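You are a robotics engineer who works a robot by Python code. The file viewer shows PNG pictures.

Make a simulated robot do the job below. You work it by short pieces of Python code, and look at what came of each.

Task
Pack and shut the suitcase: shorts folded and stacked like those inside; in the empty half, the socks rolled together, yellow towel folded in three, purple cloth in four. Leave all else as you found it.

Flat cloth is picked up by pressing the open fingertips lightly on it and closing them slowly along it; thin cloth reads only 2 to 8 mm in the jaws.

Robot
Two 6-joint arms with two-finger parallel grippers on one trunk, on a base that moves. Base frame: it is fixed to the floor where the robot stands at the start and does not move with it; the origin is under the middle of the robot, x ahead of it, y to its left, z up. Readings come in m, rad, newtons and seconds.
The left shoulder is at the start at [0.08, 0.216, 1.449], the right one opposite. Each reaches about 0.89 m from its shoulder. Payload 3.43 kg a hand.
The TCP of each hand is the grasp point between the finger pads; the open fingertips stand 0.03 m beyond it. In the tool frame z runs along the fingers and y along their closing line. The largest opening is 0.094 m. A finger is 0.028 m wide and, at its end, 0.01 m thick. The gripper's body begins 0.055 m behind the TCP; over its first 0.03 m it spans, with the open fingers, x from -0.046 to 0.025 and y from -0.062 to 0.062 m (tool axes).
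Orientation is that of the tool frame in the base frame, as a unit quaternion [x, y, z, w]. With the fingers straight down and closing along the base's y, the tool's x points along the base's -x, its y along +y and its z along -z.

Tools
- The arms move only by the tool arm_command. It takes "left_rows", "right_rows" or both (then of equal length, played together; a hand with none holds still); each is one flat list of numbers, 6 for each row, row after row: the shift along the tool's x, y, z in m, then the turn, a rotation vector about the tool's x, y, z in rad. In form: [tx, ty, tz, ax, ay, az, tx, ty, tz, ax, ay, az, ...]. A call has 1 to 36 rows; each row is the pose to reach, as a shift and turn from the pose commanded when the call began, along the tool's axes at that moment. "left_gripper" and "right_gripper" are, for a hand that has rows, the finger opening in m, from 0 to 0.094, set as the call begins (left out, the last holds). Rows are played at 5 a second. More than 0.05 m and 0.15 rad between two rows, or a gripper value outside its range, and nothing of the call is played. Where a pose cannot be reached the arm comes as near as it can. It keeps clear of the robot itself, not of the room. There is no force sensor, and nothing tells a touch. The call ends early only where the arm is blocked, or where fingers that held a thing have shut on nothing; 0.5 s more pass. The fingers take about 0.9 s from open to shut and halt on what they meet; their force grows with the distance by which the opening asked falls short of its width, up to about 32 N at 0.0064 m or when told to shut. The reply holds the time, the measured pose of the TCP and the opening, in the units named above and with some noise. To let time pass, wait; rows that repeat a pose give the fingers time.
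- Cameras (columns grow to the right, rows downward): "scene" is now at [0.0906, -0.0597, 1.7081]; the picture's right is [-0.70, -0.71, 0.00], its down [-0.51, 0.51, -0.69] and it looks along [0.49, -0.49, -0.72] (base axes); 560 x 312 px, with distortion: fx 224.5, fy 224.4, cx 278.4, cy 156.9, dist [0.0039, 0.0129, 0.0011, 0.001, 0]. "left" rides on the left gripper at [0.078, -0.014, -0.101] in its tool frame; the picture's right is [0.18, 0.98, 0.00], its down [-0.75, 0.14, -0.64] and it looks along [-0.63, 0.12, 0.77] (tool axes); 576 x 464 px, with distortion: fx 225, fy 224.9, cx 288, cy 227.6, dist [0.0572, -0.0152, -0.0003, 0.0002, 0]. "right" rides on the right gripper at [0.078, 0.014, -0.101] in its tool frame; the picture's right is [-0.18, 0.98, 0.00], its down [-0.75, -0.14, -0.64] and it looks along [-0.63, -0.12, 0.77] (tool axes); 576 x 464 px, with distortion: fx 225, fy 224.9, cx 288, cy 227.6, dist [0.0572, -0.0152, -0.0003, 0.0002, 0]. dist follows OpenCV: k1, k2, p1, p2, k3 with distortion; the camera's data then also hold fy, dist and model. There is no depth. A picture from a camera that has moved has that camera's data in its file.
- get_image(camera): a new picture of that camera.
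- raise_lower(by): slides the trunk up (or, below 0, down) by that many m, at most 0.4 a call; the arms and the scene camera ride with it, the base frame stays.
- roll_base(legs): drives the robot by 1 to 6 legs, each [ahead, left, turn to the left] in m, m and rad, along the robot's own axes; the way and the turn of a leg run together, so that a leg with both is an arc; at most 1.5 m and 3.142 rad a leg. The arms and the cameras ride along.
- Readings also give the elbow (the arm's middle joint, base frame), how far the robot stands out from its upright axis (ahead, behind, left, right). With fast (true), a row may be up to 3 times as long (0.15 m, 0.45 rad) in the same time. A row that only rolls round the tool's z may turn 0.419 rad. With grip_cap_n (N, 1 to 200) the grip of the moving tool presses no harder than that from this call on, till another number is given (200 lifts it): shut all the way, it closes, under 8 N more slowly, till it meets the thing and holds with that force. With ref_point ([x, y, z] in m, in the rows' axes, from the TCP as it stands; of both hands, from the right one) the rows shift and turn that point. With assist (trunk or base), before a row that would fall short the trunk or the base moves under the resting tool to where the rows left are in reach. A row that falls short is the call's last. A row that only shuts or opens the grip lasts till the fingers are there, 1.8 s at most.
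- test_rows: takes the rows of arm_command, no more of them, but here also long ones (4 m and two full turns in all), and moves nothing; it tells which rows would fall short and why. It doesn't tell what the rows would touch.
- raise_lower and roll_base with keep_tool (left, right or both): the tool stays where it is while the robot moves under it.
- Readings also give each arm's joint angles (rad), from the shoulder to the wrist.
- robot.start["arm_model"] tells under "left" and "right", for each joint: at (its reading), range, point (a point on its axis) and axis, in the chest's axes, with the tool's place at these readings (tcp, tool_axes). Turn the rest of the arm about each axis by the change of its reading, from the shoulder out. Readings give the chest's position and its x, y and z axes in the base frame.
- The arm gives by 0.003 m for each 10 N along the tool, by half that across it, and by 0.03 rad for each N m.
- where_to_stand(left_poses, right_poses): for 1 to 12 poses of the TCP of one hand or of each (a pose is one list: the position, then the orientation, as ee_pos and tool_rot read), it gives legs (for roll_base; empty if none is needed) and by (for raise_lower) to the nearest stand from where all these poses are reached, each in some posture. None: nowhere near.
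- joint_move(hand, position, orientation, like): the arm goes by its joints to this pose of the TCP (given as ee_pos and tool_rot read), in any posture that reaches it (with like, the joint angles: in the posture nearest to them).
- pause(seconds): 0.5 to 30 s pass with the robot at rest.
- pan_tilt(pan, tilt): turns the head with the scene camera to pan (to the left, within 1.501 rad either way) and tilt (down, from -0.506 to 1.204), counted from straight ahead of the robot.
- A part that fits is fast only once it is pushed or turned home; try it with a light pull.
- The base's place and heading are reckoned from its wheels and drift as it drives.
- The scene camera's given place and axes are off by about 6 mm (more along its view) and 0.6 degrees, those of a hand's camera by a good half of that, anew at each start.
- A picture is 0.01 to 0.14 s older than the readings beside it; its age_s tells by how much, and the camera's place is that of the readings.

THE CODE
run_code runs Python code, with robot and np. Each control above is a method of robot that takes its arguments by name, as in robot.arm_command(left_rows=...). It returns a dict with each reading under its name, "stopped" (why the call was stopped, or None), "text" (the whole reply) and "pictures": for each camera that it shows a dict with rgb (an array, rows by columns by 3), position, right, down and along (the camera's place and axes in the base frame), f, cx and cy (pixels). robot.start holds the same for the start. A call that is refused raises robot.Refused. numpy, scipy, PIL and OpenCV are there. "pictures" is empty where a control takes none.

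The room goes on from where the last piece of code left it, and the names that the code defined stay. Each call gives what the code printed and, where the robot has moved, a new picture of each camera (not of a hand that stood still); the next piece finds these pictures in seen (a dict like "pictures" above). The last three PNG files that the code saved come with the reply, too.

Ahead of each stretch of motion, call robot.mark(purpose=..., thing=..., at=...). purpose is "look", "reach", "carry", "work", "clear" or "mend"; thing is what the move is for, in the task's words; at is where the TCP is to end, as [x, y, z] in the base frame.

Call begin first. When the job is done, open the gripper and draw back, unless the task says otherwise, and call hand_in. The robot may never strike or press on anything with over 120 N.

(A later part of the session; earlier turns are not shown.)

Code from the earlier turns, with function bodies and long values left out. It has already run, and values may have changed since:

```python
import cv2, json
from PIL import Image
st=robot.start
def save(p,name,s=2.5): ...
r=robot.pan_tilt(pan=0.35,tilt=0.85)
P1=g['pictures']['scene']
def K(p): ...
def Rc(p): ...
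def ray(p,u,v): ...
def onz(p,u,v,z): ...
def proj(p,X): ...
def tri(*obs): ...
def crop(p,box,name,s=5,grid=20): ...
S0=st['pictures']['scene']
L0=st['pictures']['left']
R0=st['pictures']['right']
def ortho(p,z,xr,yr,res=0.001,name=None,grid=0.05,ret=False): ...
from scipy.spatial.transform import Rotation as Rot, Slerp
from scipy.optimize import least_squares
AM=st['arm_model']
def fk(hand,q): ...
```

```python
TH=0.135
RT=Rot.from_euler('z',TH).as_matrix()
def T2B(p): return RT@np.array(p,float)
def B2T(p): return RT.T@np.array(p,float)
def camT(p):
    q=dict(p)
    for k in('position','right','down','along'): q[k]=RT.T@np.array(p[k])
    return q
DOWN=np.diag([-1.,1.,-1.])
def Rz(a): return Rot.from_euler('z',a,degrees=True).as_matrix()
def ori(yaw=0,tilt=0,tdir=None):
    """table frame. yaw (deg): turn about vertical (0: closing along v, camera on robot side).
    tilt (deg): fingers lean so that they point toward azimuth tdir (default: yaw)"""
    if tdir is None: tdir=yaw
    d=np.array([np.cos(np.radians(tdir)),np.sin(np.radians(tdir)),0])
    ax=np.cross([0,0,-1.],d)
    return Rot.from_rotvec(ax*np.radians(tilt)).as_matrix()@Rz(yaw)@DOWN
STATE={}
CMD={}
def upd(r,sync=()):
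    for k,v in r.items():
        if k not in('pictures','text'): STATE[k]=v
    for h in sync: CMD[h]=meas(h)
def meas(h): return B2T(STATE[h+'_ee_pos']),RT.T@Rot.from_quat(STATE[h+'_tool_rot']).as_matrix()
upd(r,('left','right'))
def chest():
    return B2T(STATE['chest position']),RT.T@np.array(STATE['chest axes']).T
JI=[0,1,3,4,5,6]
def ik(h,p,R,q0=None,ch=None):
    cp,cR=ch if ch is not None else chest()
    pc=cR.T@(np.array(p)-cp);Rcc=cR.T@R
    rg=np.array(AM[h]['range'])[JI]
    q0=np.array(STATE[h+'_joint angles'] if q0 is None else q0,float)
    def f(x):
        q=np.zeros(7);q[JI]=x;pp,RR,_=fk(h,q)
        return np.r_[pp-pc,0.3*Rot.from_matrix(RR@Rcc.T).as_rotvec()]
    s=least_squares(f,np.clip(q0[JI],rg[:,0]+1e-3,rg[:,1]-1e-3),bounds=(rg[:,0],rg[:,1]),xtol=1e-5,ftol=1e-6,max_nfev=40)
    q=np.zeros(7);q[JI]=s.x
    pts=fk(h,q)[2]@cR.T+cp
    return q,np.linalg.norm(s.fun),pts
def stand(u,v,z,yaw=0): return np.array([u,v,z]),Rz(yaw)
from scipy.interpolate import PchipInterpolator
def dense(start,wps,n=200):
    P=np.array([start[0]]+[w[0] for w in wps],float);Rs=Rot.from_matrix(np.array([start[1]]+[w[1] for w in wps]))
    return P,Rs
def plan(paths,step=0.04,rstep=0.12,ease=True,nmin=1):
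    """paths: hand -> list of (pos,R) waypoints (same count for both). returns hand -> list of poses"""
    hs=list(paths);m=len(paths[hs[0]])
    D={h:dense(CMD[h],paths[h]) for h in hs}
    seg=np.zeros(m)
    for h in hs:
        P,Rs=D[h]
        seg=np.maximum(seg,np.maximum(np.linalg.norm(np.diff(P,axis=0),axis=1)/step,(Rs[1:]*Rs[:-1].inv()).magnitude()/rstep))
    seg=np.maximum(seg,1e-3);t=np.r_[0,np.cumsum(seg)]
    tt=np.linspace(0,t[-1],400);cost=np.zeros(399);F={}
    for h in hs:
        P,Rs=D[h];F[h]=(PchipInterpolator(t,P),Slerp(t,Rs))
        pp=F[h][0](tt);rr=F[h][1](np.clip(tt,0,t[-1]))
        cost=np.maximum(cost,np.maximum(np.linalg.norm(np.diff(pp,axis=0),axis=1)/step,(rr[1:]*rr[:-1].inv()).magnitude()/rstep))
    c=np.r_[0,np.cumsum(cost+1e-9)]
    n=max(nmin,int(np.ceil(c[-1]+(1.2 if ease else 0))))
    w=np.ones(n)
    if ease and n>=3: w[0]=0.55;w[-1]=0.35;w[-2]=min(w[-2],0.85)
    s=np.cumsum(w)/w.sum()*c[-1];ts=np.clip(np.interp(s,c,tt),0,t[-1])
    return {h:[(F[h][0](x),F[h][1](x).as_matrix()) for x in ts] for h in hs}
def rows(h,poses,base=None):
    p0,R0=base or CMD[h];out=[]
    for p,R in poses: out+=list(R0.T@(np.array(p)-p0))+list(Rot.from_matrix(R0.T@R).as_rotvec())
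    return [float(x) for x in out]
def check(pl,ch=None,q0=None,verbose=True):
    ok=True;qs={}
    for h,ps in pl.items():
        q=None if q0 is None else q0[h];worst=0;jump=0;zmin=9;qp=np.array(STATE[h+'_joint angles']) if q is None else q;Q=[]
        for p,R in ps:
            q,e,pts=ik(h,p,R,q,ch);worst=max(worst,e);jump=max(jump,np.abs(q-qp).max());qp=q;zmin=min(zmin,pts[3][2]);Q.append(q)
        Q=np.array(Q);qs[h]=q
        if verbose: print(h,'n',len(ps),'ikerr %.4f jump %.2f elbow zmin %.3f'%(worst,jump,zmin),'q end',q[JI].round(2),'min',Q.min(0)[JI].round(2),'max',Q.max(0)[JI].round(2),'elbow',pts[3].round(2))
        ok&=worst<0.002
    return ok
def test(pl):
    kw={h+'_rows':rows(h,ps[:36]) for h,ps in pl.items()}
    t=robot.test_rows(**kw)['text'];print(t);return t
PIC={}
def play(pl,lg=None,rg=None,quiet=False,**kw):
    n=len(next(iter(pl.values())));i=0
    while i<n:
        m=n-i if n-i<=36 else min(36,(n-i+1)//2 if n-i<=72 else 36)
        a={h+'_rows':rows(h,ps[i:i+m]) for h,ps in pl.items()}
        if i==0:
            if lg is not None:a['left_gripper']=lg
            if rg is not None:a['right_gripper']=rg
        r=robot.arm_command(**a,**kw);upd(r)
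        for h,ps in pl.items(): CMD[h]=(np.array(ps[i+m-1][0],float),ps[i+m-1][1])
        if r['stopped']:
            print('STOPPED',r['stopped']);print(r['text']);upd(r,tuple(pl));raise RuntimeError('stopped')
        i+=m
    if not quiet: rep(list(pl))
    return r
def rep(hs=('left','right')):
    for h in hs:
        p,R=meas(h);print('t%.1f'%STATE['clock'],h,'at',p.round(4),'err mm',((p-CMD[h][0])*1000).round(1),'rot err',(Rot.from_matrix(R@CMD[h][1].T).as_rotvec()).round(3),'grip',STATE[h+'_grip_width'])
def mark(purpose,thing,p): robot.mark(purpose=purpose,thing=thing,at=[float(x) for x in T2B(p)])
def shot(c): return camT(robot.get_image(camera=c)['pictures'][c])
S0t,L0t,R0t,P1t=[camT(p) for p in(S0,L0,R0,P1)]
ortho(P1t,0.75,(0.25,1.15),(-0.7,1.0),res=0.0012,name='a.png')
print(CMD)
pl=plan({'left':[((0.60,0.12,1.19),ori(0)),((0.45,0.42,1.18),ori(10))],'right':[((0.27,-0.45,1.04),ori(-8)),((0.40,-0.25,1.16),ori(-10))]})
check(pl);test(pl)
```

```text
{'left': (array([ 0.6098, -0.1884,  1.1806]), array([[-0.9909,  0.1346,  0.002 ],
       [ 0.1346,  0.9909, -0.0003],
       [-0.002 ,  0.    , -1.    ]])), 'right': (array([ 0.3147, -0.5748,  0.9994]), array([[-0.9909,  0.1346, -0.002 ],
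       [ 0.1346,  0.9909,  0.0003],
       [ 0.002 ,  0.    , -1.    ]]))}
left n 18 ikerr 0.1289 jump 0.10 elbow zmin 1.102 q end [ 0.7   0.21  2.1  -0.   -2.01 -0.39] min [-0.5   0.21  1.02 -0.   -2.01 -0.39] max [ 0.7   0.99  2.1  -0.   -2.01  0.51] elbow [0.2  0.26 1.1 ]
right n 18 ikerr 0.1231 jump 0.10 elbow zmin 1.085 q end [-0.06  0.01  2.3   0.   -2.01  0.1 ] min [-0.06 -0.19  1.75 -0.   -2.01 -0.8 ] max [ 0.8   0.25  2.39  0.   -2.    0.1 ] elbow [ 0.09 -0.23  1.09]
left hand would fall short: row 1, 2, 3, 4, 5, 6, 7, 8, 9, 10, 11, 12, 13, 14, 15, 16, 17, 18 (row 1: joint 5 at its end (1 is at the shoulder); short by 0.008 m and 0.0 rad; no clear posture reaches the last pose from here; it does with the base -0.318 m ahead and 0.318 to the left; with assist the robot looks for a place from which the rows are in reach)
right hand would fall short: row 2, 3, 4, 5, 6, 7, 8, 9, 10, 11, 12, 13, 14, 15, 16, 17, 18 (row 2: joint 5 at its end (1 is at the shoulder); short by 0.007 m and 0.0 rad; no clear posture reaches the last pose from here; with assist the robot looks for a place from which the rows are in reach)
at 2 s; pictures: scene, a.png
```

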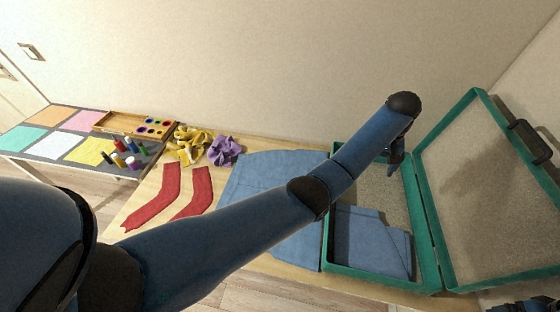

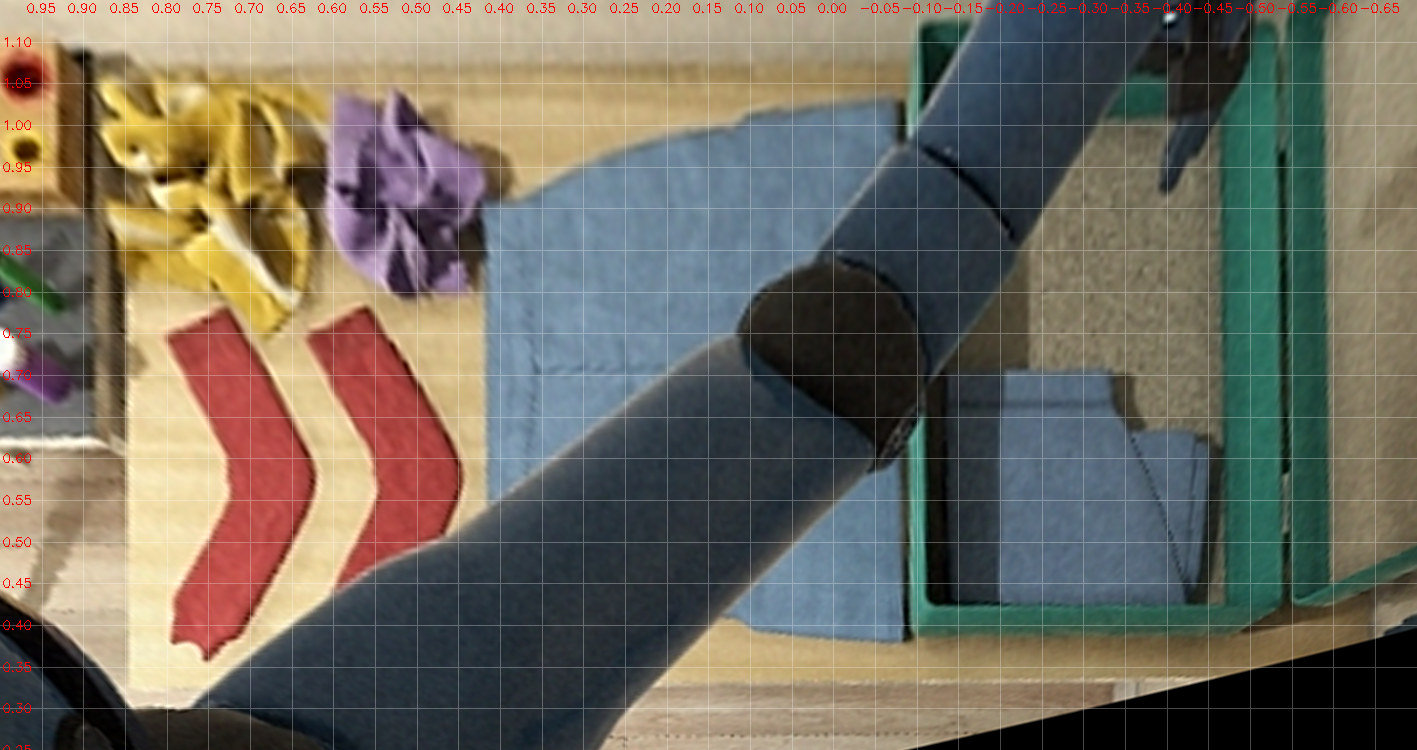

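```python
pl=plan({'left':[((0.62,0.05,1.17),ori(0,8)),((0.50,0.36,1.05),ori(10,12))],'right':[((0.30,-0.46,1.0),ori(-15,8)),((0.42,-0.33,1.02),ori(-10,12))]})
if check(pl):
    test(pl)
```

```text
left n 17 ikerr 0.0485 jump 0.11 elbow zmin 1.098 q end [ 0.54  0.17  2.01  0.05 -1.98 -0.2 ] min [-0.5   0.17  1.03 -0.05 -2.01 -0.2 ] max [ 0.54  0.99  2.01  0.05 -1.98  0.51] elbow [0.2  0.24 1.1 ]
right n 17 ikerr 0.0000 jump 0.08 elbow zmin 1.085 q end [ 0.16  0.04  2.08  0.03 -1.91 -0.11] min [ 0.16 -0.11  1.76  0.01 -2.   -0.77] max [ 0.78  0.24  2.19  0.08 -1.91 -0.11] elbow [ 0.1  -0.24  1.09]
at 2 s; pictures: none, as the robot has not moved
```

```python
pl=plan({'left':[((0.60,0.05,1.09),ori(0,8)),((0.50,0.38,1.03),ori(10,12))],'right':[((0.30,-0.46,1.0),ori(-15,8)),((0.42,-0.33,1.02),ori(-10,12))]})
if check(pl):
    test(pl)
    mark('reach','shorts',(0.50,0.38,1.03))
    r=play(pl);print(r['text'])
```

```text
left n 17 ikerr 0.0133 jump 0.12 elbow zmin 1.098 q end [ 0.59  0.17  1.94  0.06 -1.91 -0.25] min [-0.51  0.17  1.05 -0.05 -2.01 -0.25] max [ 0.59  0.97  1.95  0.06 -1.91  0.51] elbow [0.2  0.25 1.1 ]
right n 17 ikerr 0.0000 jump 0.07 elbow zmin 1.085 q end [ 0.16  0.04  2.08  0.03 -1.91 -0.11] min [ 0.16 -0.1   1.76  0.01 -2.   -0.77] max [ 0.78  0.24  2.18  0.08 -1.91 -0.11] elbow [ 0.1  -0.24  1.09]
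at 2 s; pictures: none, as the robot has not moved
```

```python
pl=plan({'left':[((0.61,-0.10,1.11),ori(-4,8)),((0.58,0.12,1.05),ori(3,11)),((0.50,0.38,1.03),ori(10,12))],'right':[((0.30,-0.52,1.0),ori(-12,4)),((0.33,-0.43,1.005),ori(-12,9)),((0.42,-0.33,1.02),ori(-10,12))]})
if check(pl):
    test(pl)
    mark('reach','shorts',(0.50,0.38,1.03))
    r=play(pl);print(r['text'])
```

```text
left n 17 ikerr 0.0000 jump 0.14 elbow zmin 1.098 q end [ 0.59  0.17  1.94  0.06 -1.91 -0.25] min [-0.51  0.17  1.04 -0.07 -1.98 -0.25] max [ 0.59  0.96  1.95  0.06 -1.91  0.52] elbow [0.2  0.25 1.1 ]
right n 17 ikerr 0.0000 jump 0.08 elbow zmin 1.085 q end [ 0.16  0.04  2.08  0.03 -1.91 -0.11] min [ 0.16 -0.05  1.76  0.01 -2.   -0.77] max [ 0.79  0.24  2.14  0.08 -1.91 -0.11] elbow [ 0.1  -0.24  1.09]
every row is in reach
t5.6 left at [0.4993 0.3804 1.0293] err mm [-0.7  0.4 -0.7] rot err [-0.004 -0.001  0.001] grip 0.094
t5.6 right at [ 0.4202 -0.3298  1.0203] err mm [0.2 0.2 0.3] rot err [ 0.002  0.001 -0.   ] grip 0.094
clock: 5.6
left_ee_pos: [0.4436, 0.4441, 1.0293]
left_tool_rot: [-0.154, 0.983, 0.014, 0.104]
left_grip_width: 0.094
left_joint angles: [0.59, 0.168, 0.0, 1.946, 0.065, -1.913, -0.251]
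left_elbow: [0.161, 0.27, 1.098]
right_ee_pos: [0.4608, -0.2702, 1.0203]
right_tool_rot: [0.02, 0.994, -0.001, 0.104]
right_grip_width: 0.094
right_joint angles: [0.155, 0.04, 0.0, 2.075, 0.026, -1.909, -0.105]
right_elbow: [0.131, -0.224, 1.088]
left joints allow a turn about the tool's z of: [2.618, -3.142]
right joints allow a turn about the tool's z of: [2.967, -2.793]
trunk travel left (down, up): [-0.78, 0.06]
robot x, y, heading: [0.0005, -0.0008, -0.0]
stands out: [0.49, 0.33, 0.51, 0.33]
chest position: [0.0003, 0.0, 1.4486]
chest axes: [[1.0, 0.0, -0.0002], [0.0, 1.0, 0.0], [0.0002, 0.0, 1.0]]
head pan, tilt: [0.351, 0.85]
at 6 s; pictures: scene, right, left
```

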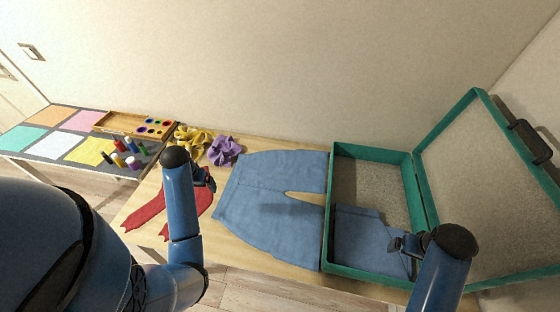

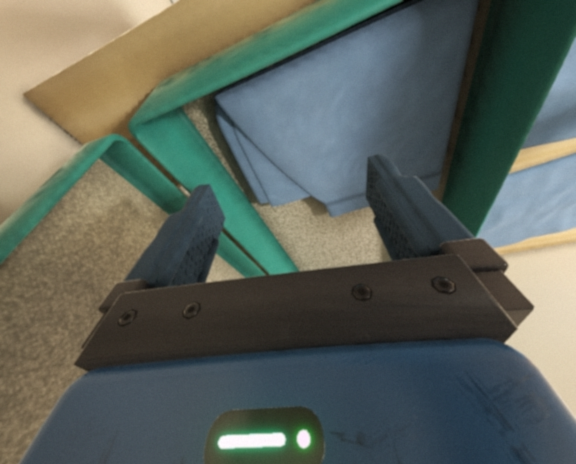

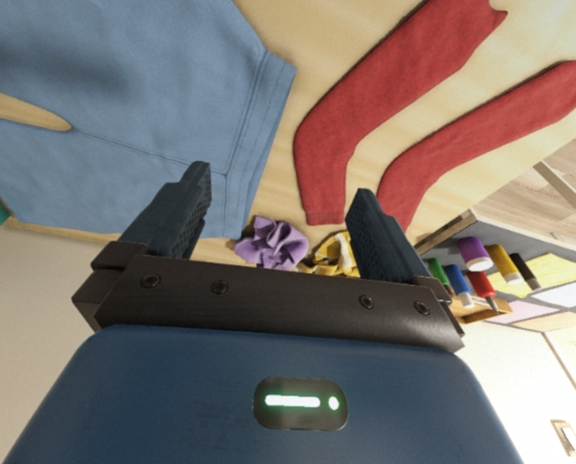

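```python
P2=camT(seen['scene']);L2=camT(seen['left']);R2=camT(seen['right'])
ortho(P2,0.75,(0.25,1.15),(-0.7,1.0),res=0.0012,name='a.png')
ortho(L2,0.75,(0.25,1.15),(-0.7,1.0),res=0.0012,name='b.png')
mark('look','table edge and shorts',CMD['left'][0])
r=robot.pan_tilt(pan=0.0,tilt=1.2);upd(r)
P3=shot('scene');save(P3,'c.png')
```

```text
at 7 s; pictures: scene, a.png, b.png, c.png
```

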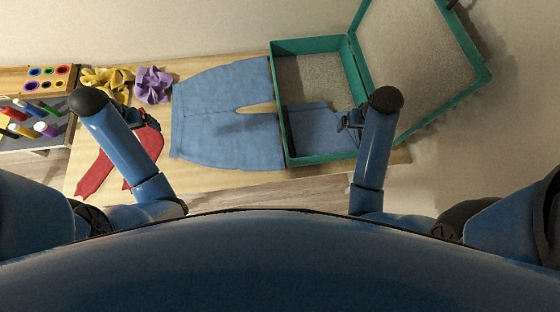

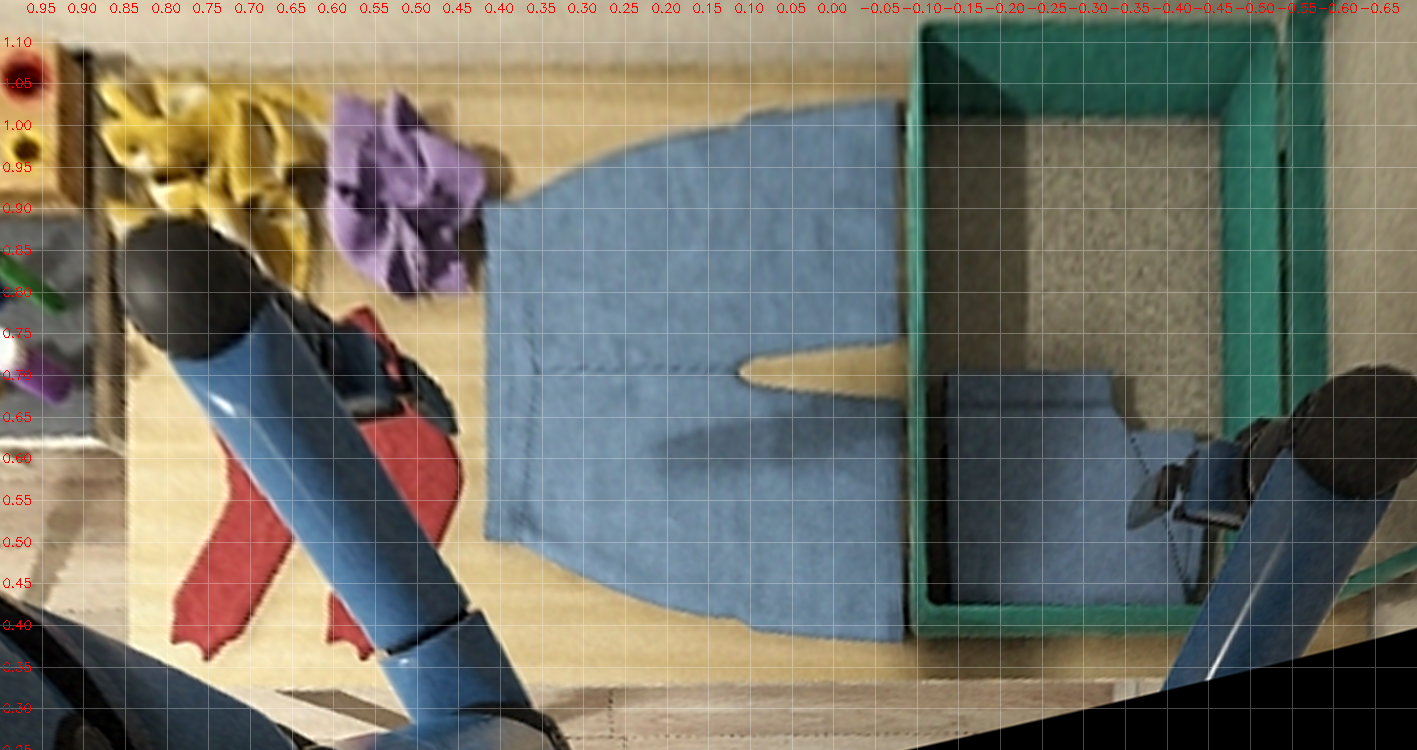

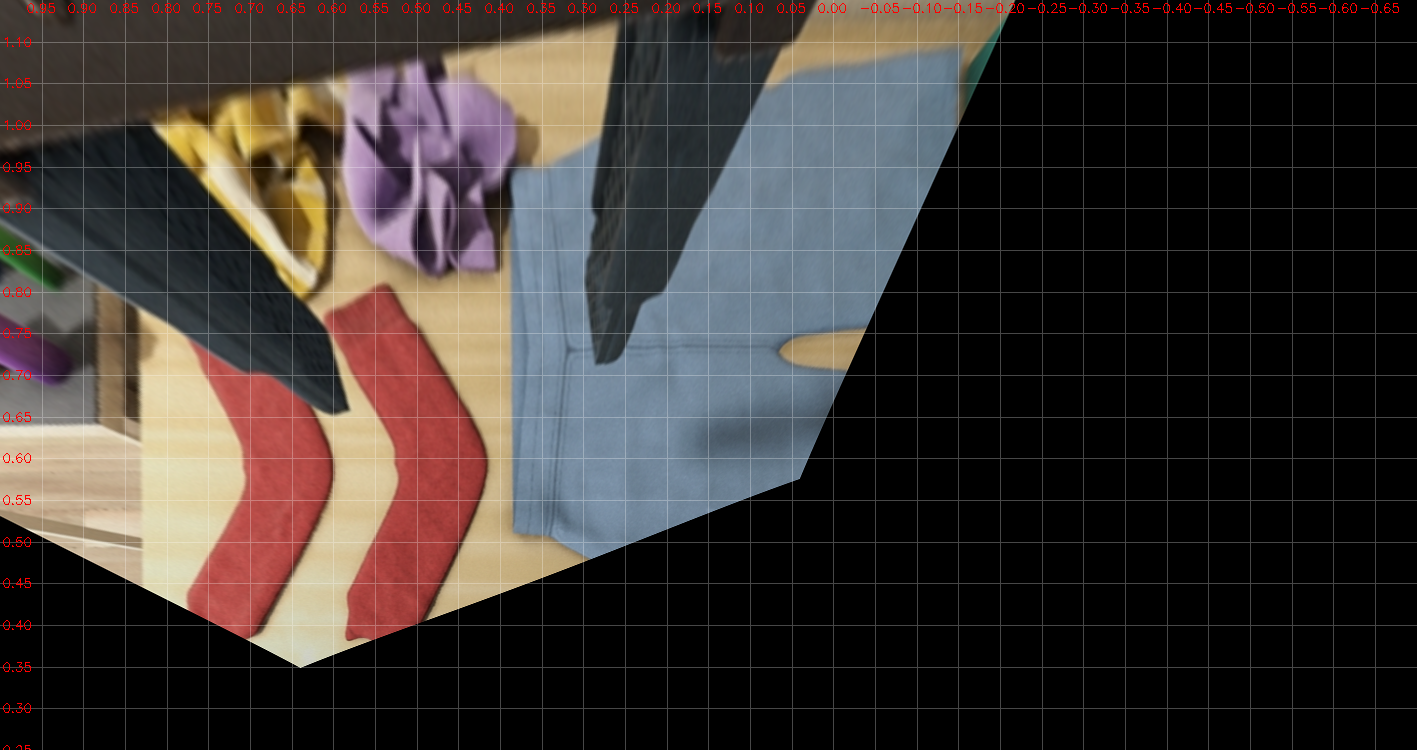

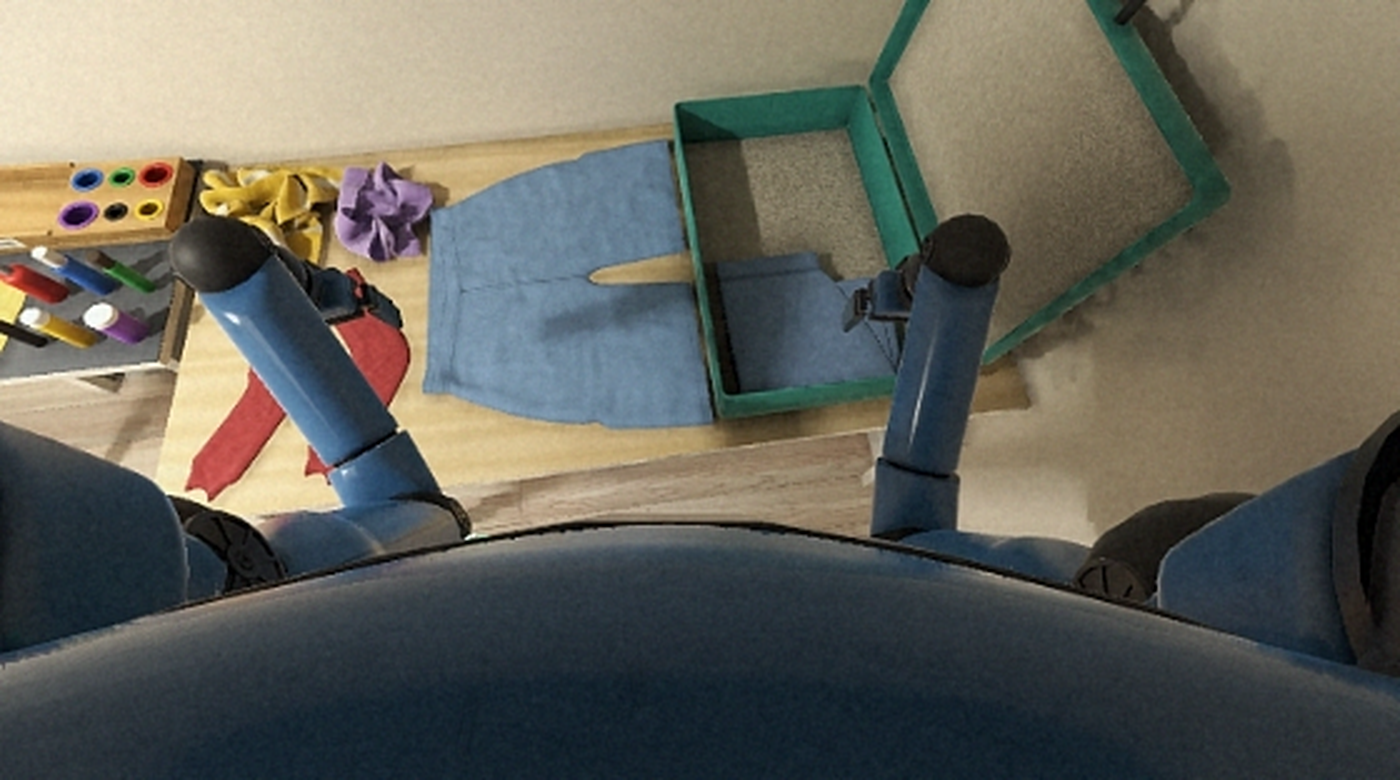

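```python
for z in(0.765,0.78):
    ims=[ortho(p,z,(0.3,1.1),(-0.15,0.85),res=0.002) for p in(P2,P3,L0t,L2)]
    Image.fromarray(np.vstack([np.hstack(ims[:2]),np.hstack(ims[2:])])).save('o%d.png'%(z*1000))
save(R2,'c.png',2.5)
```

```text
at 7 s; pictures: o765.png, o780.png, c.png
```

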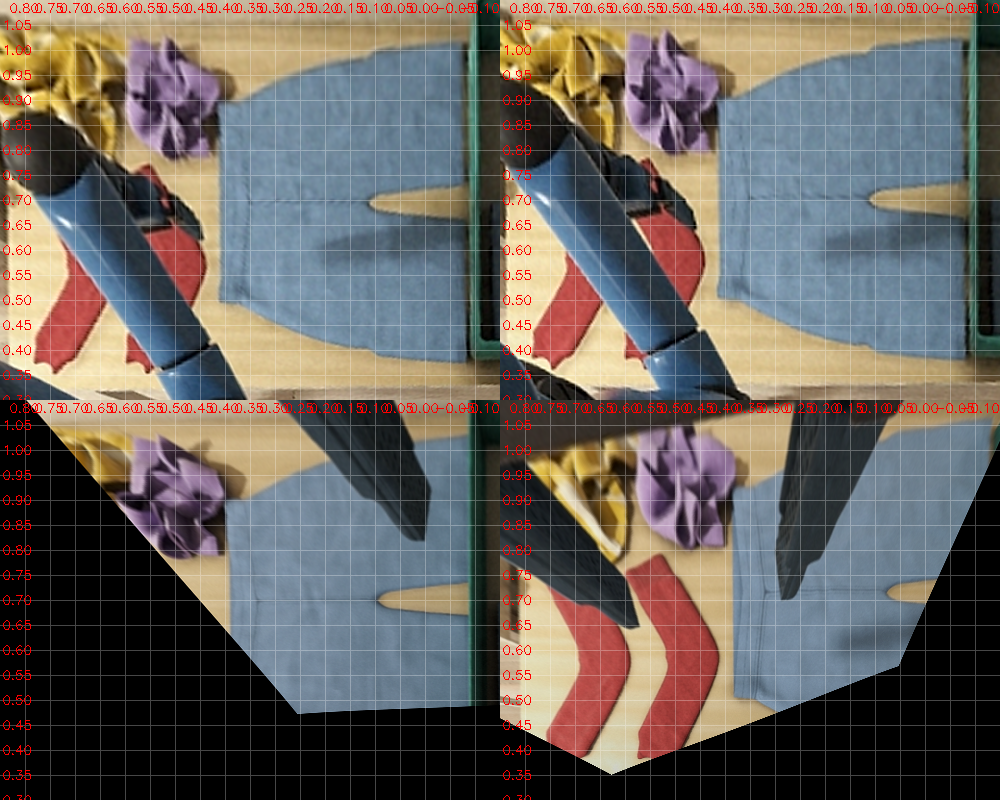

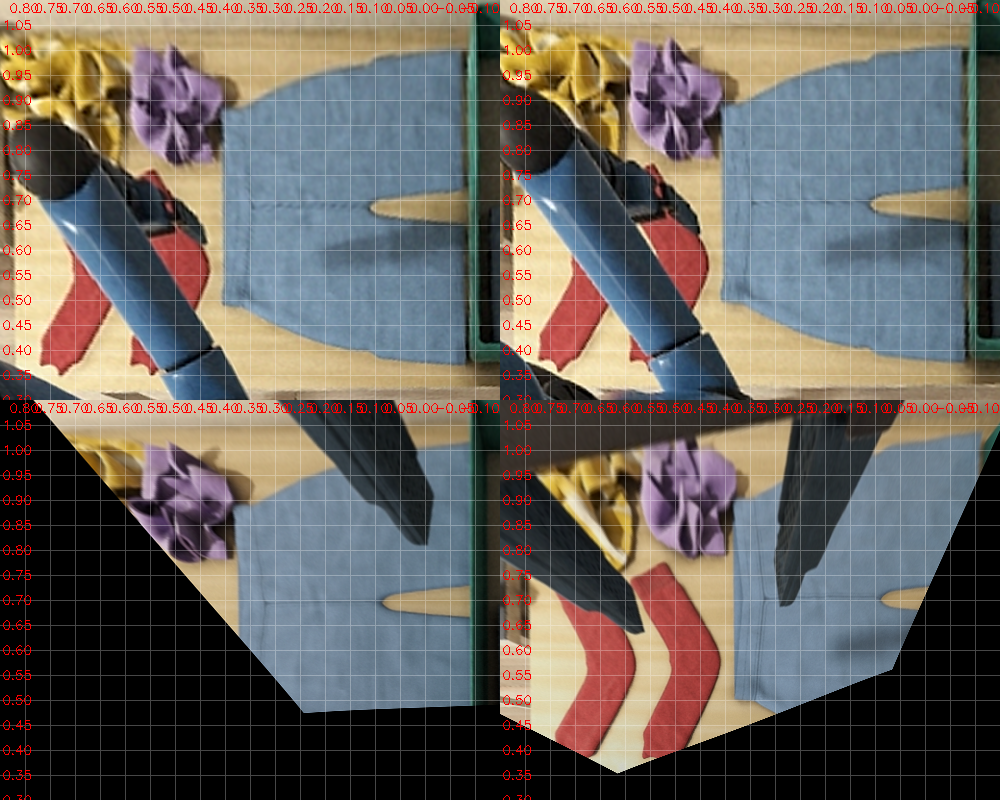

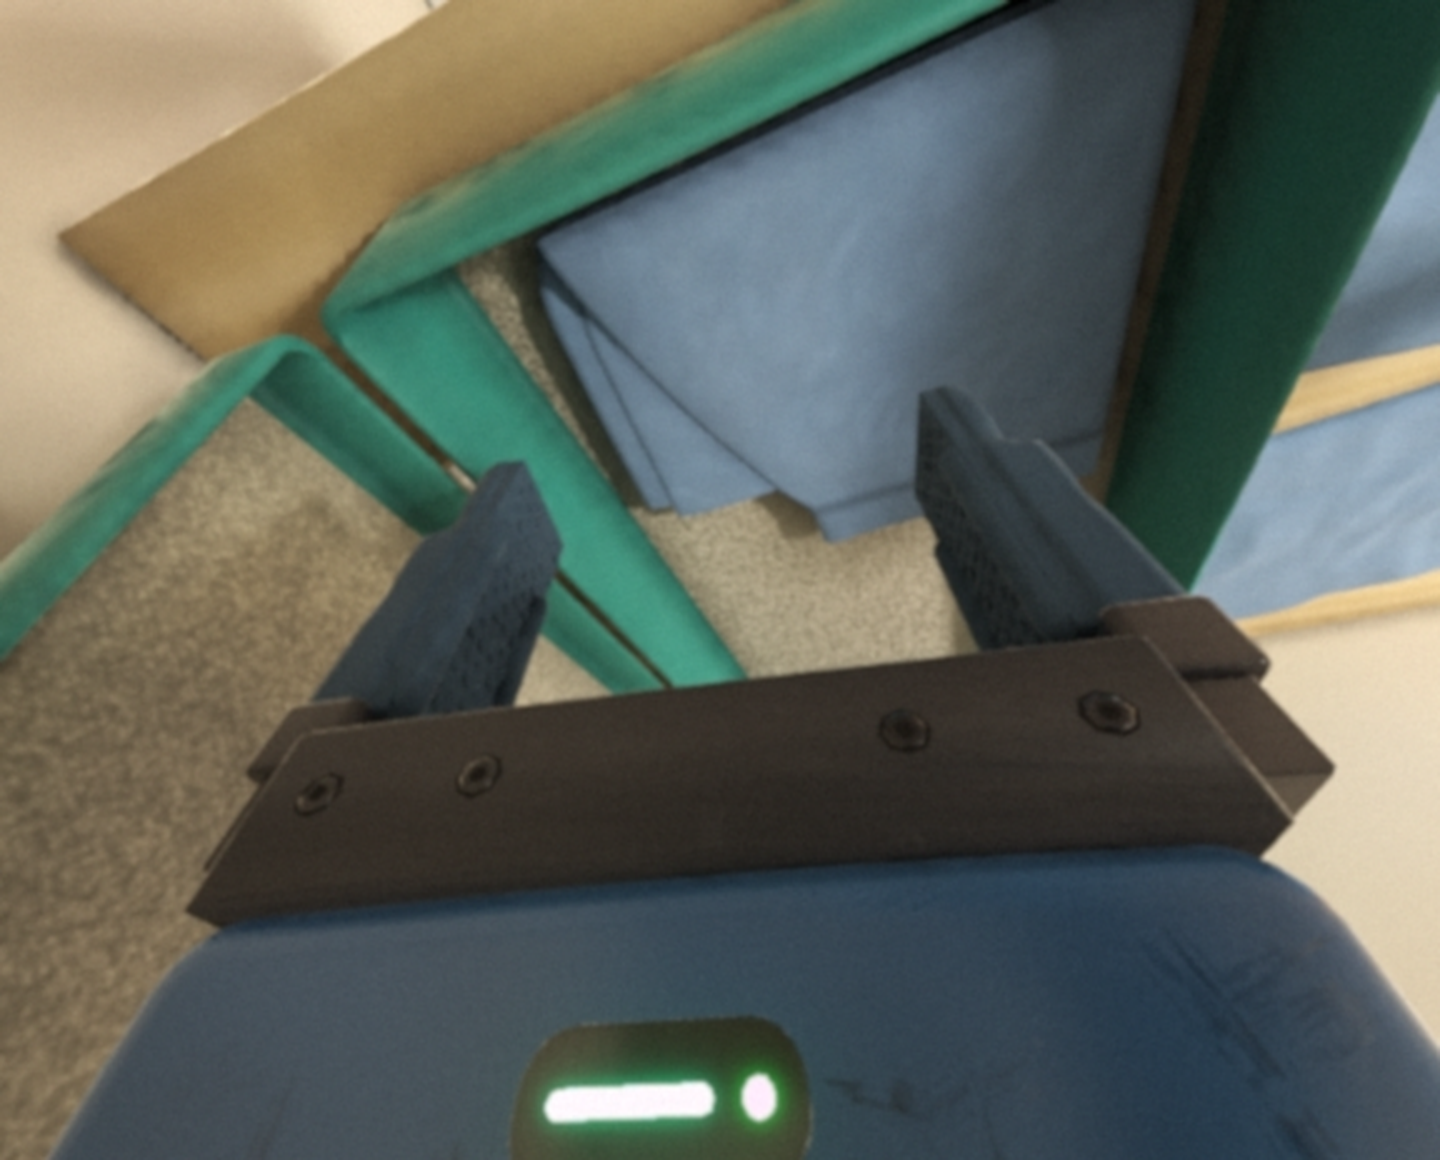

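```python
CAL={c:np.zeros(6) for c in('scene','left','right')}
def corr(p,x):
    q=dict(p);R=Rc(p);U,_,Vt=np.linalg.svd(R);R=U@Vt
    q['position']=np.array(p['position'])+R@x[3:];R2_=R@Rot.from_rotvec(x[:3]).as_matrix()
    q['right'],q['down'],q['along']=R2_.T;return q
views={'S0':('scene',S0t),'P1':('scene',P1t),'P2':('scene',P2),'P3':('scene',P3),'L0':('left',L0t),'L2':('left',L2),'R0':('right',R0t),'R2':('right',R2)}
def feat(im):
    f=im.astype(np.float32)+8;s=f.sum(2);return np.dstack([f[...,0]/s,f[...,1]/s,f[...,2]/s])
def match(pr,pv,c,z,hw=0.022,sr=0.04,res=0.001):
    a=ortho(pr,z,(c[0]-hw,c[0]+hw-1e-9),(c[1]-hw,c[1]+hw-1e-9),res,ret=True)
    b=ortho(pv,z,(c[0]-hw-sr,c[0]+hw+sr-1e-9),(c[1]-hw-sr,c[1]+hw+sr-1e-9),res,ret=True)
    m=cv2.matchTemplate(cv2.GaussianBlur(feat(b),(0,0),2),cv2.GaussianBlur(feat(a),(0,0),2),cv2.TM_CCOEFF_NORMED)
    i,j=np.unravel_index(m.argmax(),m.shape);n=round(sr/res)
    return np.array([c[0]-(i-n)*res,c[1]-(j-n)*res,z]),m.max()
LM=[('crotch',(0.69,0.10),'P3',['P2','L0','L2'],0.78),
('waistnear',(0.503,0.405),'P3',['P2','L2'],0.78),
('heel1',(0.575,0.445),'P3',['P2','P1','L2'],0.78),
('hemnear',(0.377,-0.075),'P3',['P2','P1','S0'],0.78),
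('hemfar',(1.005,-0.065),'P3',['P2','P1','L2'],0.78),
('toe2',(0.38,0.755),'P3',['P2','P1'],0.78),
('cuff1',(0.76,0.555),'P1',['L2'],0.78),
('heel2',(0.565,0.61),'P1',['L2'],0.78),
('in2',(0.56,0.705),'P1',['L2'],0.78),
('in1',(0.56,0.535),'P1',['L2'],0.78),
('stackw',(0.68,-0.315),'P3',['P2','P1','S0','L0','R2'],0.81),
('stackh',(0.612,-0.42),'P1',['S0','L0','R2'],0.80),
]
OBS=[]
for name,c,ref,oth,z in LM:
    pr=views[ref][1];OBS.append((name,ref,proj(pr,[c[0],c[1],z])[0]))
    for o in oth:
        X,sc=match(pr,views[o][1],c,z);print(name,o,((X[:2]-c)*1000).round(),round(float(sc),2))
        if sc>0.8: OBS.append((name,o,proj(views[o][1],X)[0]))
```

```text
crotch P2 [-6.  0.] 1.0
crotch L0 [  4. -25.] 0.98
crotch L2 [ 10. -22.] 0.97
waistnear P2 [-8. -3.] 1.0
waistnear L2 [  5. -28.] 0.98
heel1 P2 [-7. -1.] 0.97
heel1 P1 [-5.  0.] 0.97
heel1 L2 [  6. -23.] 0.96
hemnear P2 [-5. -1.] 0.99
hemnear P1 [-6. -1.] 0.97
hemnear S0 [13. -3.] 0.98
hemfar P2 [-6.  1.] 0.98
hemfar P1 [-6.  1.] 0.99
hemfar L2 [ 27. -37.] 0.94
toe2 P2 [-9. -3.] 0.99
toe2 P1 [-9. -3.] 0.99
cuff1 L2 [ 15. -22.] 0.97
heel2 L2 [ 12. -24.] 0.99
in2 L2 [ 14. -26.] 1.0
in1 L2 [ 14. -22.] 1.0
stackw P2 [-4. -1.] 0.98
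stackw P1 [-3. -1.] 0.98
stackw S0 [18. -5.] 0.98
stackw L0 [  9. -25.] 0.97
stackw R2 [  7. -16.] 0.99
stackh S0 [20. -5.] 0.98
stackh L0 [ 12. -25.] 0.96
stackh R2 [  9. -18.] 0.96
at 7 s; pictures: none, as the robot has not moved
```

```python
names=[l[0] for l in LM]
def BA(OBS,views,X0,flat,h0=0.78,verbose=True):
    names=list(X0);cams=['scene','left','right']
    sig={'scene':np.array([.01,.01,.01,.005,.005,.008]),'left':np.array([.005]*3+[.003]*3),'right':np.array([.005]*3+[.003]*3)}
    def res(x):
        cal={c:x[6*i:6*i+6] for i,c in enumerate(cams)};h=x[18];X={n:x[19+3*i:22+3*i] for i,n in enumerate(names)}
        V={k:corr(p,cal[c]) for k,(c,p) in views.items()}
        out=[(proj(V[v],X[n])[0]-uv)/0.5 for n,v,uv in OBS]
        out+=[cal[c]/sig[c] for c in cams]
        out+=[[(X[n][2]-h)/0.001 for n in flat]]
        return np.concatenate(out)
    x0=np.r_[np.zeros(18),h0,np.concatenate([X0[n] for n in names])]
    s=least_squares(res,x0,loss='soft_l1',x_scale=0.005)
    x=s.x;cov=np.linalg.pinv(s.jac.T@s.jac)
    if verbose:
        print('h',x[18],'+-',cov[18,18]**.5,'rms px',np.sqrt(np.mean(s.fun[:2*len(OBS)]**2))*.5)
        for i,c in enumerate(cams):print(c,x[6*i:6*i+6])
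        for i,n in enumerate(names):print(n,x[19+3*i:22+3*i])
        for i,(n,v,uv) in enumerate(OBS):
            if np.abs(s.fun[2*i:2*i+2]).max()>2:print('  big',n,v,s.fun[2*i:2*i+2]*.5)
    return {c:x[6*i:6*i+6] for i,c in enumerate(cams)},x[18]
X0={l[0]:np.array([*l[1],l[4]]) for l in LM}
CAL,h=BA(OBS,views,X0,names[:10])
```

```text
h 0.7840385407546617 +- 0.003328648395485924 rms px 0.19609915166976713
scene [ 0.0047  0.0098 -0.0028  0.0071  0.001  -0.0005]
left [ 0.0052  0.0077  0.0079  0.0018  0.001  -0.0052]
right [-0.0006 -0.0013  0.0008 -0.0009  0.0004  0.0008]
crotch [0.6903 0.0844 0.7829]
waistnear [0.5008 0.3808 0.7843]
heel1 [0.5737 0.4253 0.784 ]
hemnear [ 0.3773 -0.0915  0.784 ]
hemfar [ 1.0059 -0.0837  0.7847]
toe2 [0.3782 0.7293 0.784 ]
cuff1 [0.766  0.5356 0.784 ]
heel2 [0.5703 0.5898 0.784 ]
in2 [0.5674 0.6837 0.784 ]
in1 [0.5669 0.5164 0.784 ]
stackw [ 0.6826 -0.3327  0.8141]
stackh [ 0.6182 -0.4378  0.8031]
at 7 s; pictures: none, as the robot has not moved
```

```python
RAW={}
def C(c,p): return corr(p,CAL[c])
def shot(c):
    p=camT(robot.get_image(camera=c)['pictures'][c]);RAW[c]=p;return C(c,p)
def last(c):
    p=camT(seen[c]);RAW[c]=p;return C(c,p)
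V={k:C(c,p) for k,(c,p) in views.items()}
ZT=0.78
ortho(V['P3'],0.784,(0.25,1.15),(-0.7,1.0),res=0.0012,name='a.png')
ortho(V['R2'],0.812,(0.3,0.8),(-0.6,-0.05),res=0.0006,name='b.png')
print('far left top',tri((V['L0'],310,264.6),(V['P1'],333.2,141.6),(V['P3'],675/2.5-.3,103/2.5-.3)))
print('near right top',tri((V['R2'],325/2.5,315/2.5),(V['P1'],442,288),(V['S0'],692/2.5,520/2.5)))
print('lid top far',tri((V['S0'],174,75),(V['P1'],474,87)))
print('lid top near',tri((V['S0'],733/2.5,316/2.5),(V['P3'],1225/2.5,195/2.5)))
print('lid bottom near',tri((V['S0'],278,205),(V['P1'],446,289),(V['R2'],290/2.5,338/2.5)))
print('table corner',tri((V['R0'],251,149),(V['R2'],60/2.5,237/2.5)))
print('floor far left',tri((V['L0'],305,241),(V['P3'],692/2.5,143/2.5)))
crop(V['P3'],(250,0,500,180),'c.png',6)
```

```text
far left top (array([ 0.9859, -0.1058,  0.887 ]), [array([-0. ,  0.6]), array([ 0.4, -0. ]), array([-0.4,  0.5])])
near right top (array([ 0.3874, -0.4816,  0.8737]), [array([0.6, 1. ]), array([-0.1,  1.5]), array([-0.5, -0.6])])
lid top far (array([ 1.002 , -0.548 ,  1.2514]), [array([0.1, 0.1]), array([ 0.1, -0.2])])
lid top near (array([ 0.3955, -0.5848,  1.2389]), [array([0.1, 0.1]), array([-0. , -0.3])])
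lid bottom near (array([ 0.3838, -0.4854,  0.8919]), [array([-0.5, -0.1]), array([0.8, 0.9]), array([ 0.7, -0.5])])
table corner (array([ 0.3376, -0.6396,  0.7802]), [array([-0. , -0.7]), array([0.5, 0.9])])
floor far left (array([ 0.8952, -0.1285,  0.8835]), [array([-0.3, -2.1]), array([-0.3, -1.1])])
at 7 s; pictures: a.png, b.png, c.png
```

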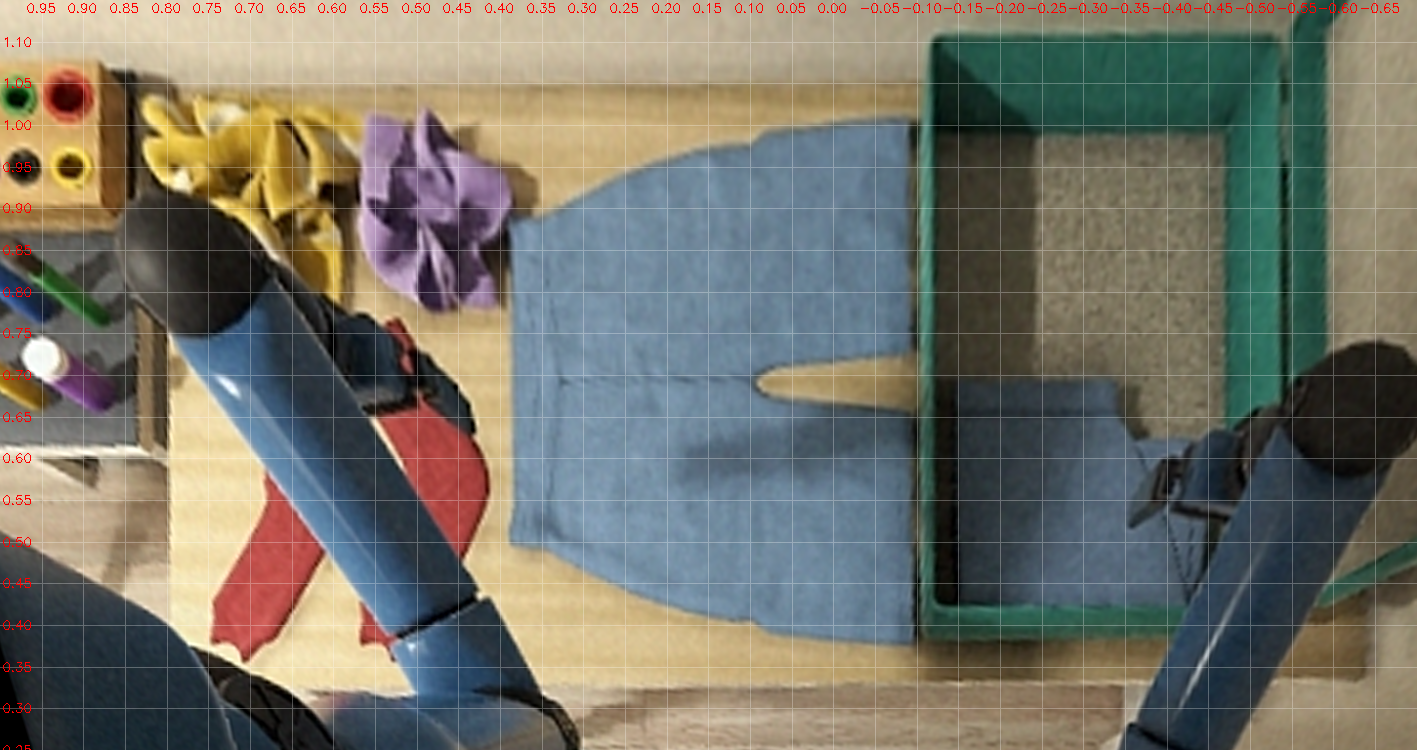

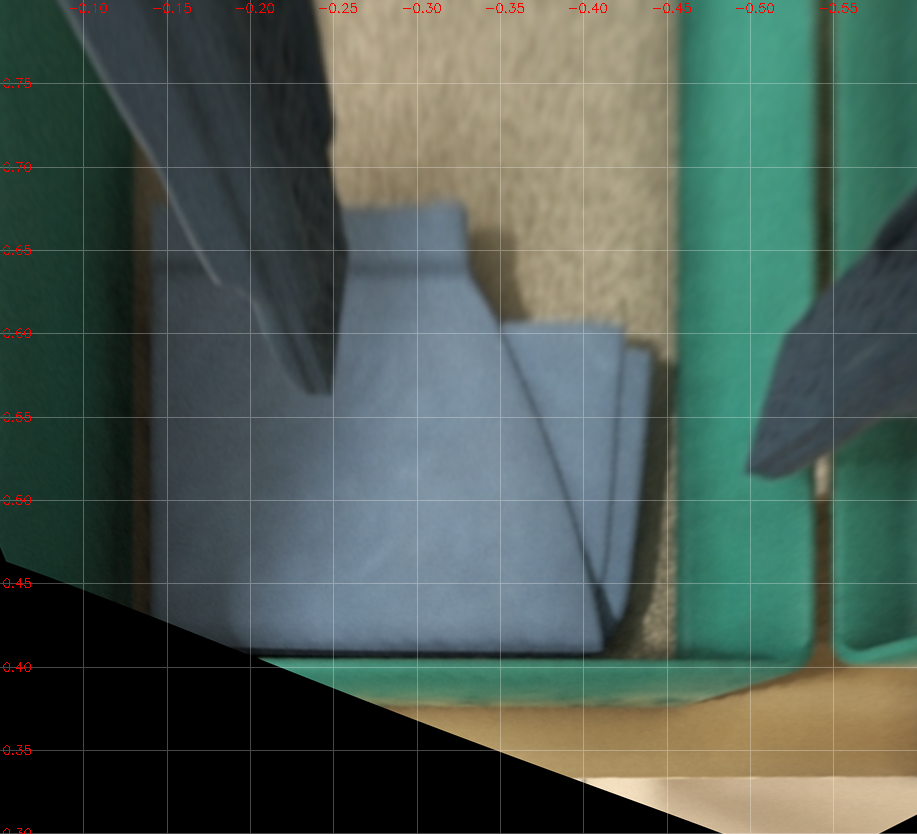

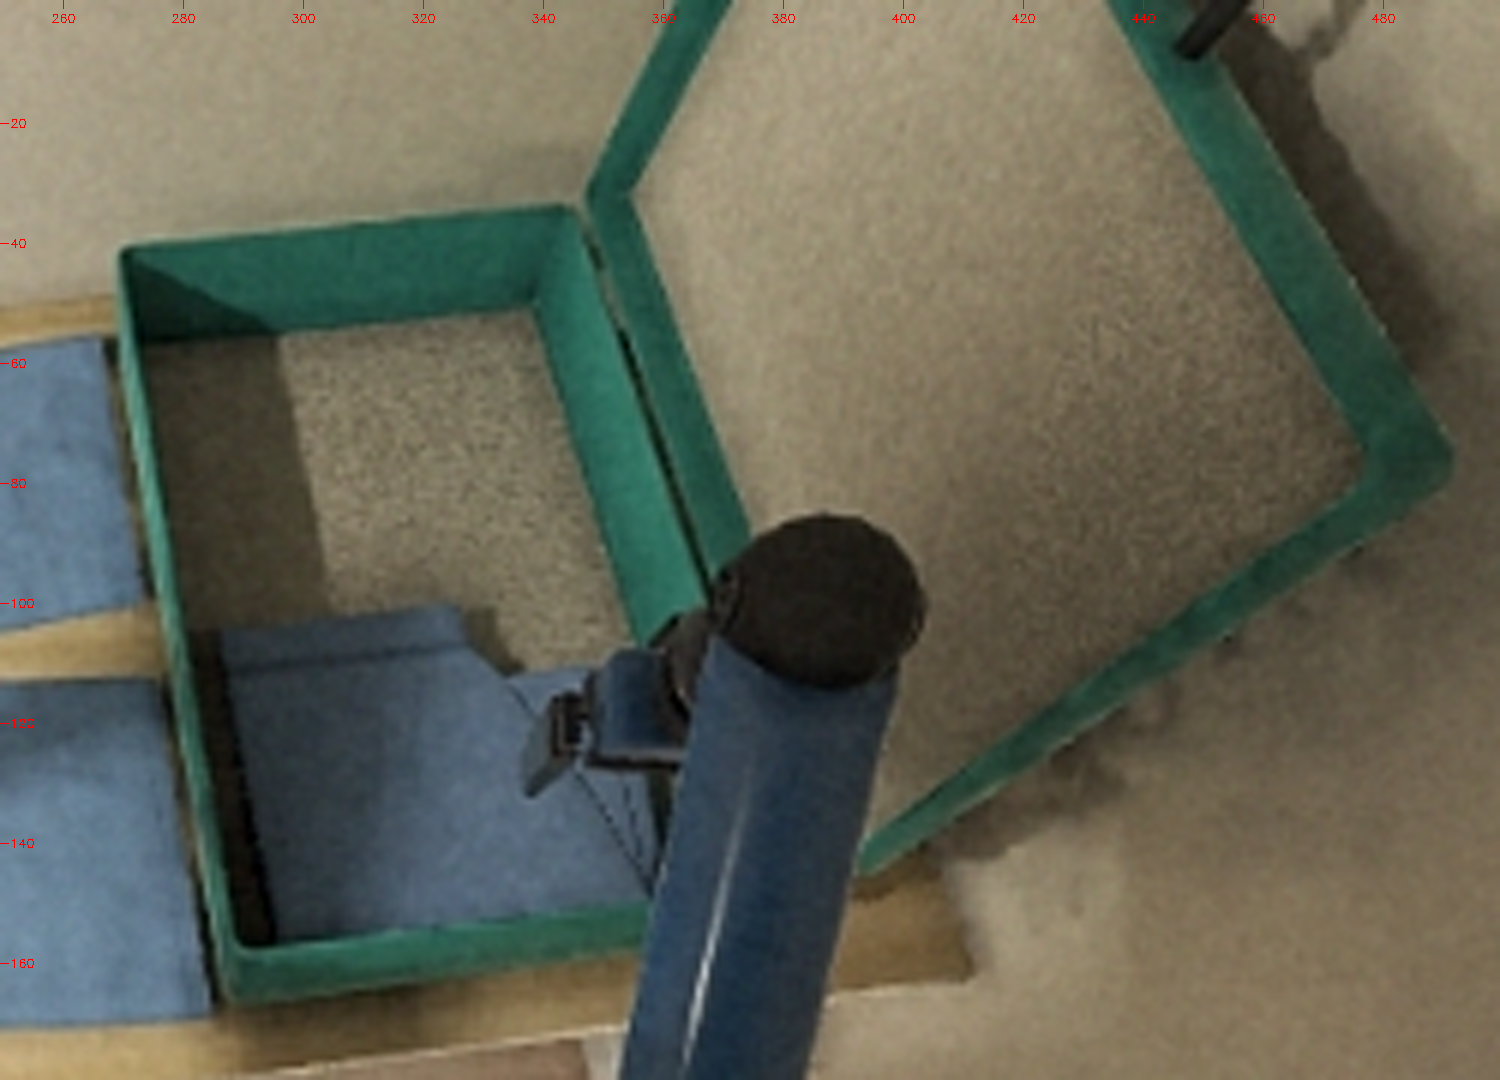

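```python
def probe(z,tilt):
    Rb=RT.T@ori(0,tilt,180 if tilt>0 else 0)
    ps=[(B2T((0.42,-0.05,z)),RT.T@DOWN)]+[(B2T((x,0.0,z)),Rb) for x in np.arange(0.40,-0.02,-0.02)]
    t=robot.test_rows(right_rows=rows('right',ps))['text'];print(z,tilt,t[:420])
for z,t in((0.66,0),(0.75,0),(0.85,0),(0.75,40),(0.85,40),(0.92,40)): probe(z,t)
```

```text
0.66 0 right hand would fall short: row 1, 2, 3, 13, 14, 15, 16, 17, 18, 19, 20, 21, 22 (row 1: the arm is stretched; short by 0.013 m and 0.0 rad; no clear posture reaches the last pose from here; it does with the base 0.0 m ahead and 0.2 to the left; with assist the robot looks for a place from which the rows are in reach)
0.75 0 right hand would fall short: row 13, 14, 15, 16, 17, 18, 19, 20, 21, 22 (row 13: the arm would meet the robot's body; short by 0.019 m and 0.0 rad; no clear posture reaches the last pose from here; it does with the base 0.0 m ahead and 0.2 to the left; with assist the robot looks for a place from which the rows are in reach)
0.85 0 right hand would fall short: row 13, 14, 15, 16, 17, 18, 19, 20, 21, 22 (row 13: the arm would meet the robot's body; short by 0.019 m and 0.0 rad; no clear posture reaches the last pose from here; it does with the base 0.0 m ahead and 0.2 to the left; with assist the robot looks for a place from which the rows are in reach)
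0.75 40 right hand would fall short: row 2, 3, 4, 5, 6, 16, 17, 18, 19, 20, 21, 22 (row 2: the arm is stretched; short by 0.022 m and 0.279 rad; no clear posture reaches the last pose from here; it does with the base 0.0 m ahead and 0.2 to the left; with assist the robot looks for a place from which the rows are in reach)
0.85 40 right hand would fall short: row 16, 17, 18, 19, 20, 21, 22 (row 16: the arm would meet the robot's body; short by 0.005 m and 0.0 rad; no clear posture reaches the last pose from here; it does with the base 0.0 m ahead and 0.2 to the left; with assist the robot looks for a place from which the rows are in reach)
0.92 40 right hand would fall short: row 2, 3, 4, 5, 6, 7, 8, 9, 10, 11, 12, 13, 14, 15, 16, 17, 18, 19, 20, 21, 22 (row 2: joint 5 at its end (1 is at the shoulder); short by 0.027 m and 0.349 rad; no clear posture reaches the last pose from here; it does with the base 0.0 m ahead and 0.2 to the left; with assist the robot looks for a place from which the rows are in reach)
at 7 s; pictures: scene
```

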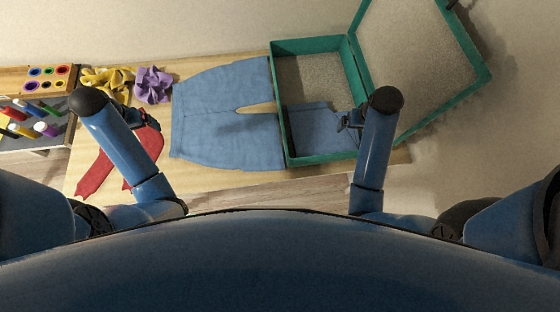

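```python
import re
def probe2(z,az):
    a=np.radians(az);d=np.array([np.cos(a),np.sin(a),0]);Rb=RT.T@ori(az)
    rs=np.arange(0.34,0.12,-0.01)
    ps=[(B2T(d*0.36+[0,0,z]),Rb)]+[(B2T(d*x+[0,0,z]),Rb) for x in rs]
    t=robot.test_rows(right_rows=rows('right',ps))['text']
    m=re.search(r'\(row (\d+): ([^;]*); short by ([\d.]+)',t)
    print(z,az,(round(rs[int(m[1])-2]+float(m[3]),3),m[2]) if m else t)
for z in(0.70,0.85):
    for az in(20,0,-15,-30,-45): probe2(z,az)
crop(L2,(150,20,330,260),'a.png',6)
crop(L2,(280,0,576,290),'b.png',4)
```

```text
0.7 20 (np.float64(0.128), 'the arm is stretched')
0.7 0 (np.float64(0.199), "the arm would meet the robot's body")
0.7 -15 (np.float64(0.199), "the arm would meet the robot's body")
0.7 -30 (np.float64(0.207), "the arm would meet the robot's body")
0.7 -45 (np.float64(0.228), "the arm would meet the robot's body")
0.85 20 (np.float64(0.306), "the arm would meet the robot's body")
0.85 0 (np.float64(0.199), "the arm would meet the robot's body")
0.85 -15 (np.float64(0.2), "the arm would meet the robot's body")
0.85 -30 (np.float64(0.207), "the arm would meet the robot's body")
0.85 -45 (np.float64(0.228), "the arm would meet the robot's body")
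at 7 s; pictures: scene, a.png, b.png
```

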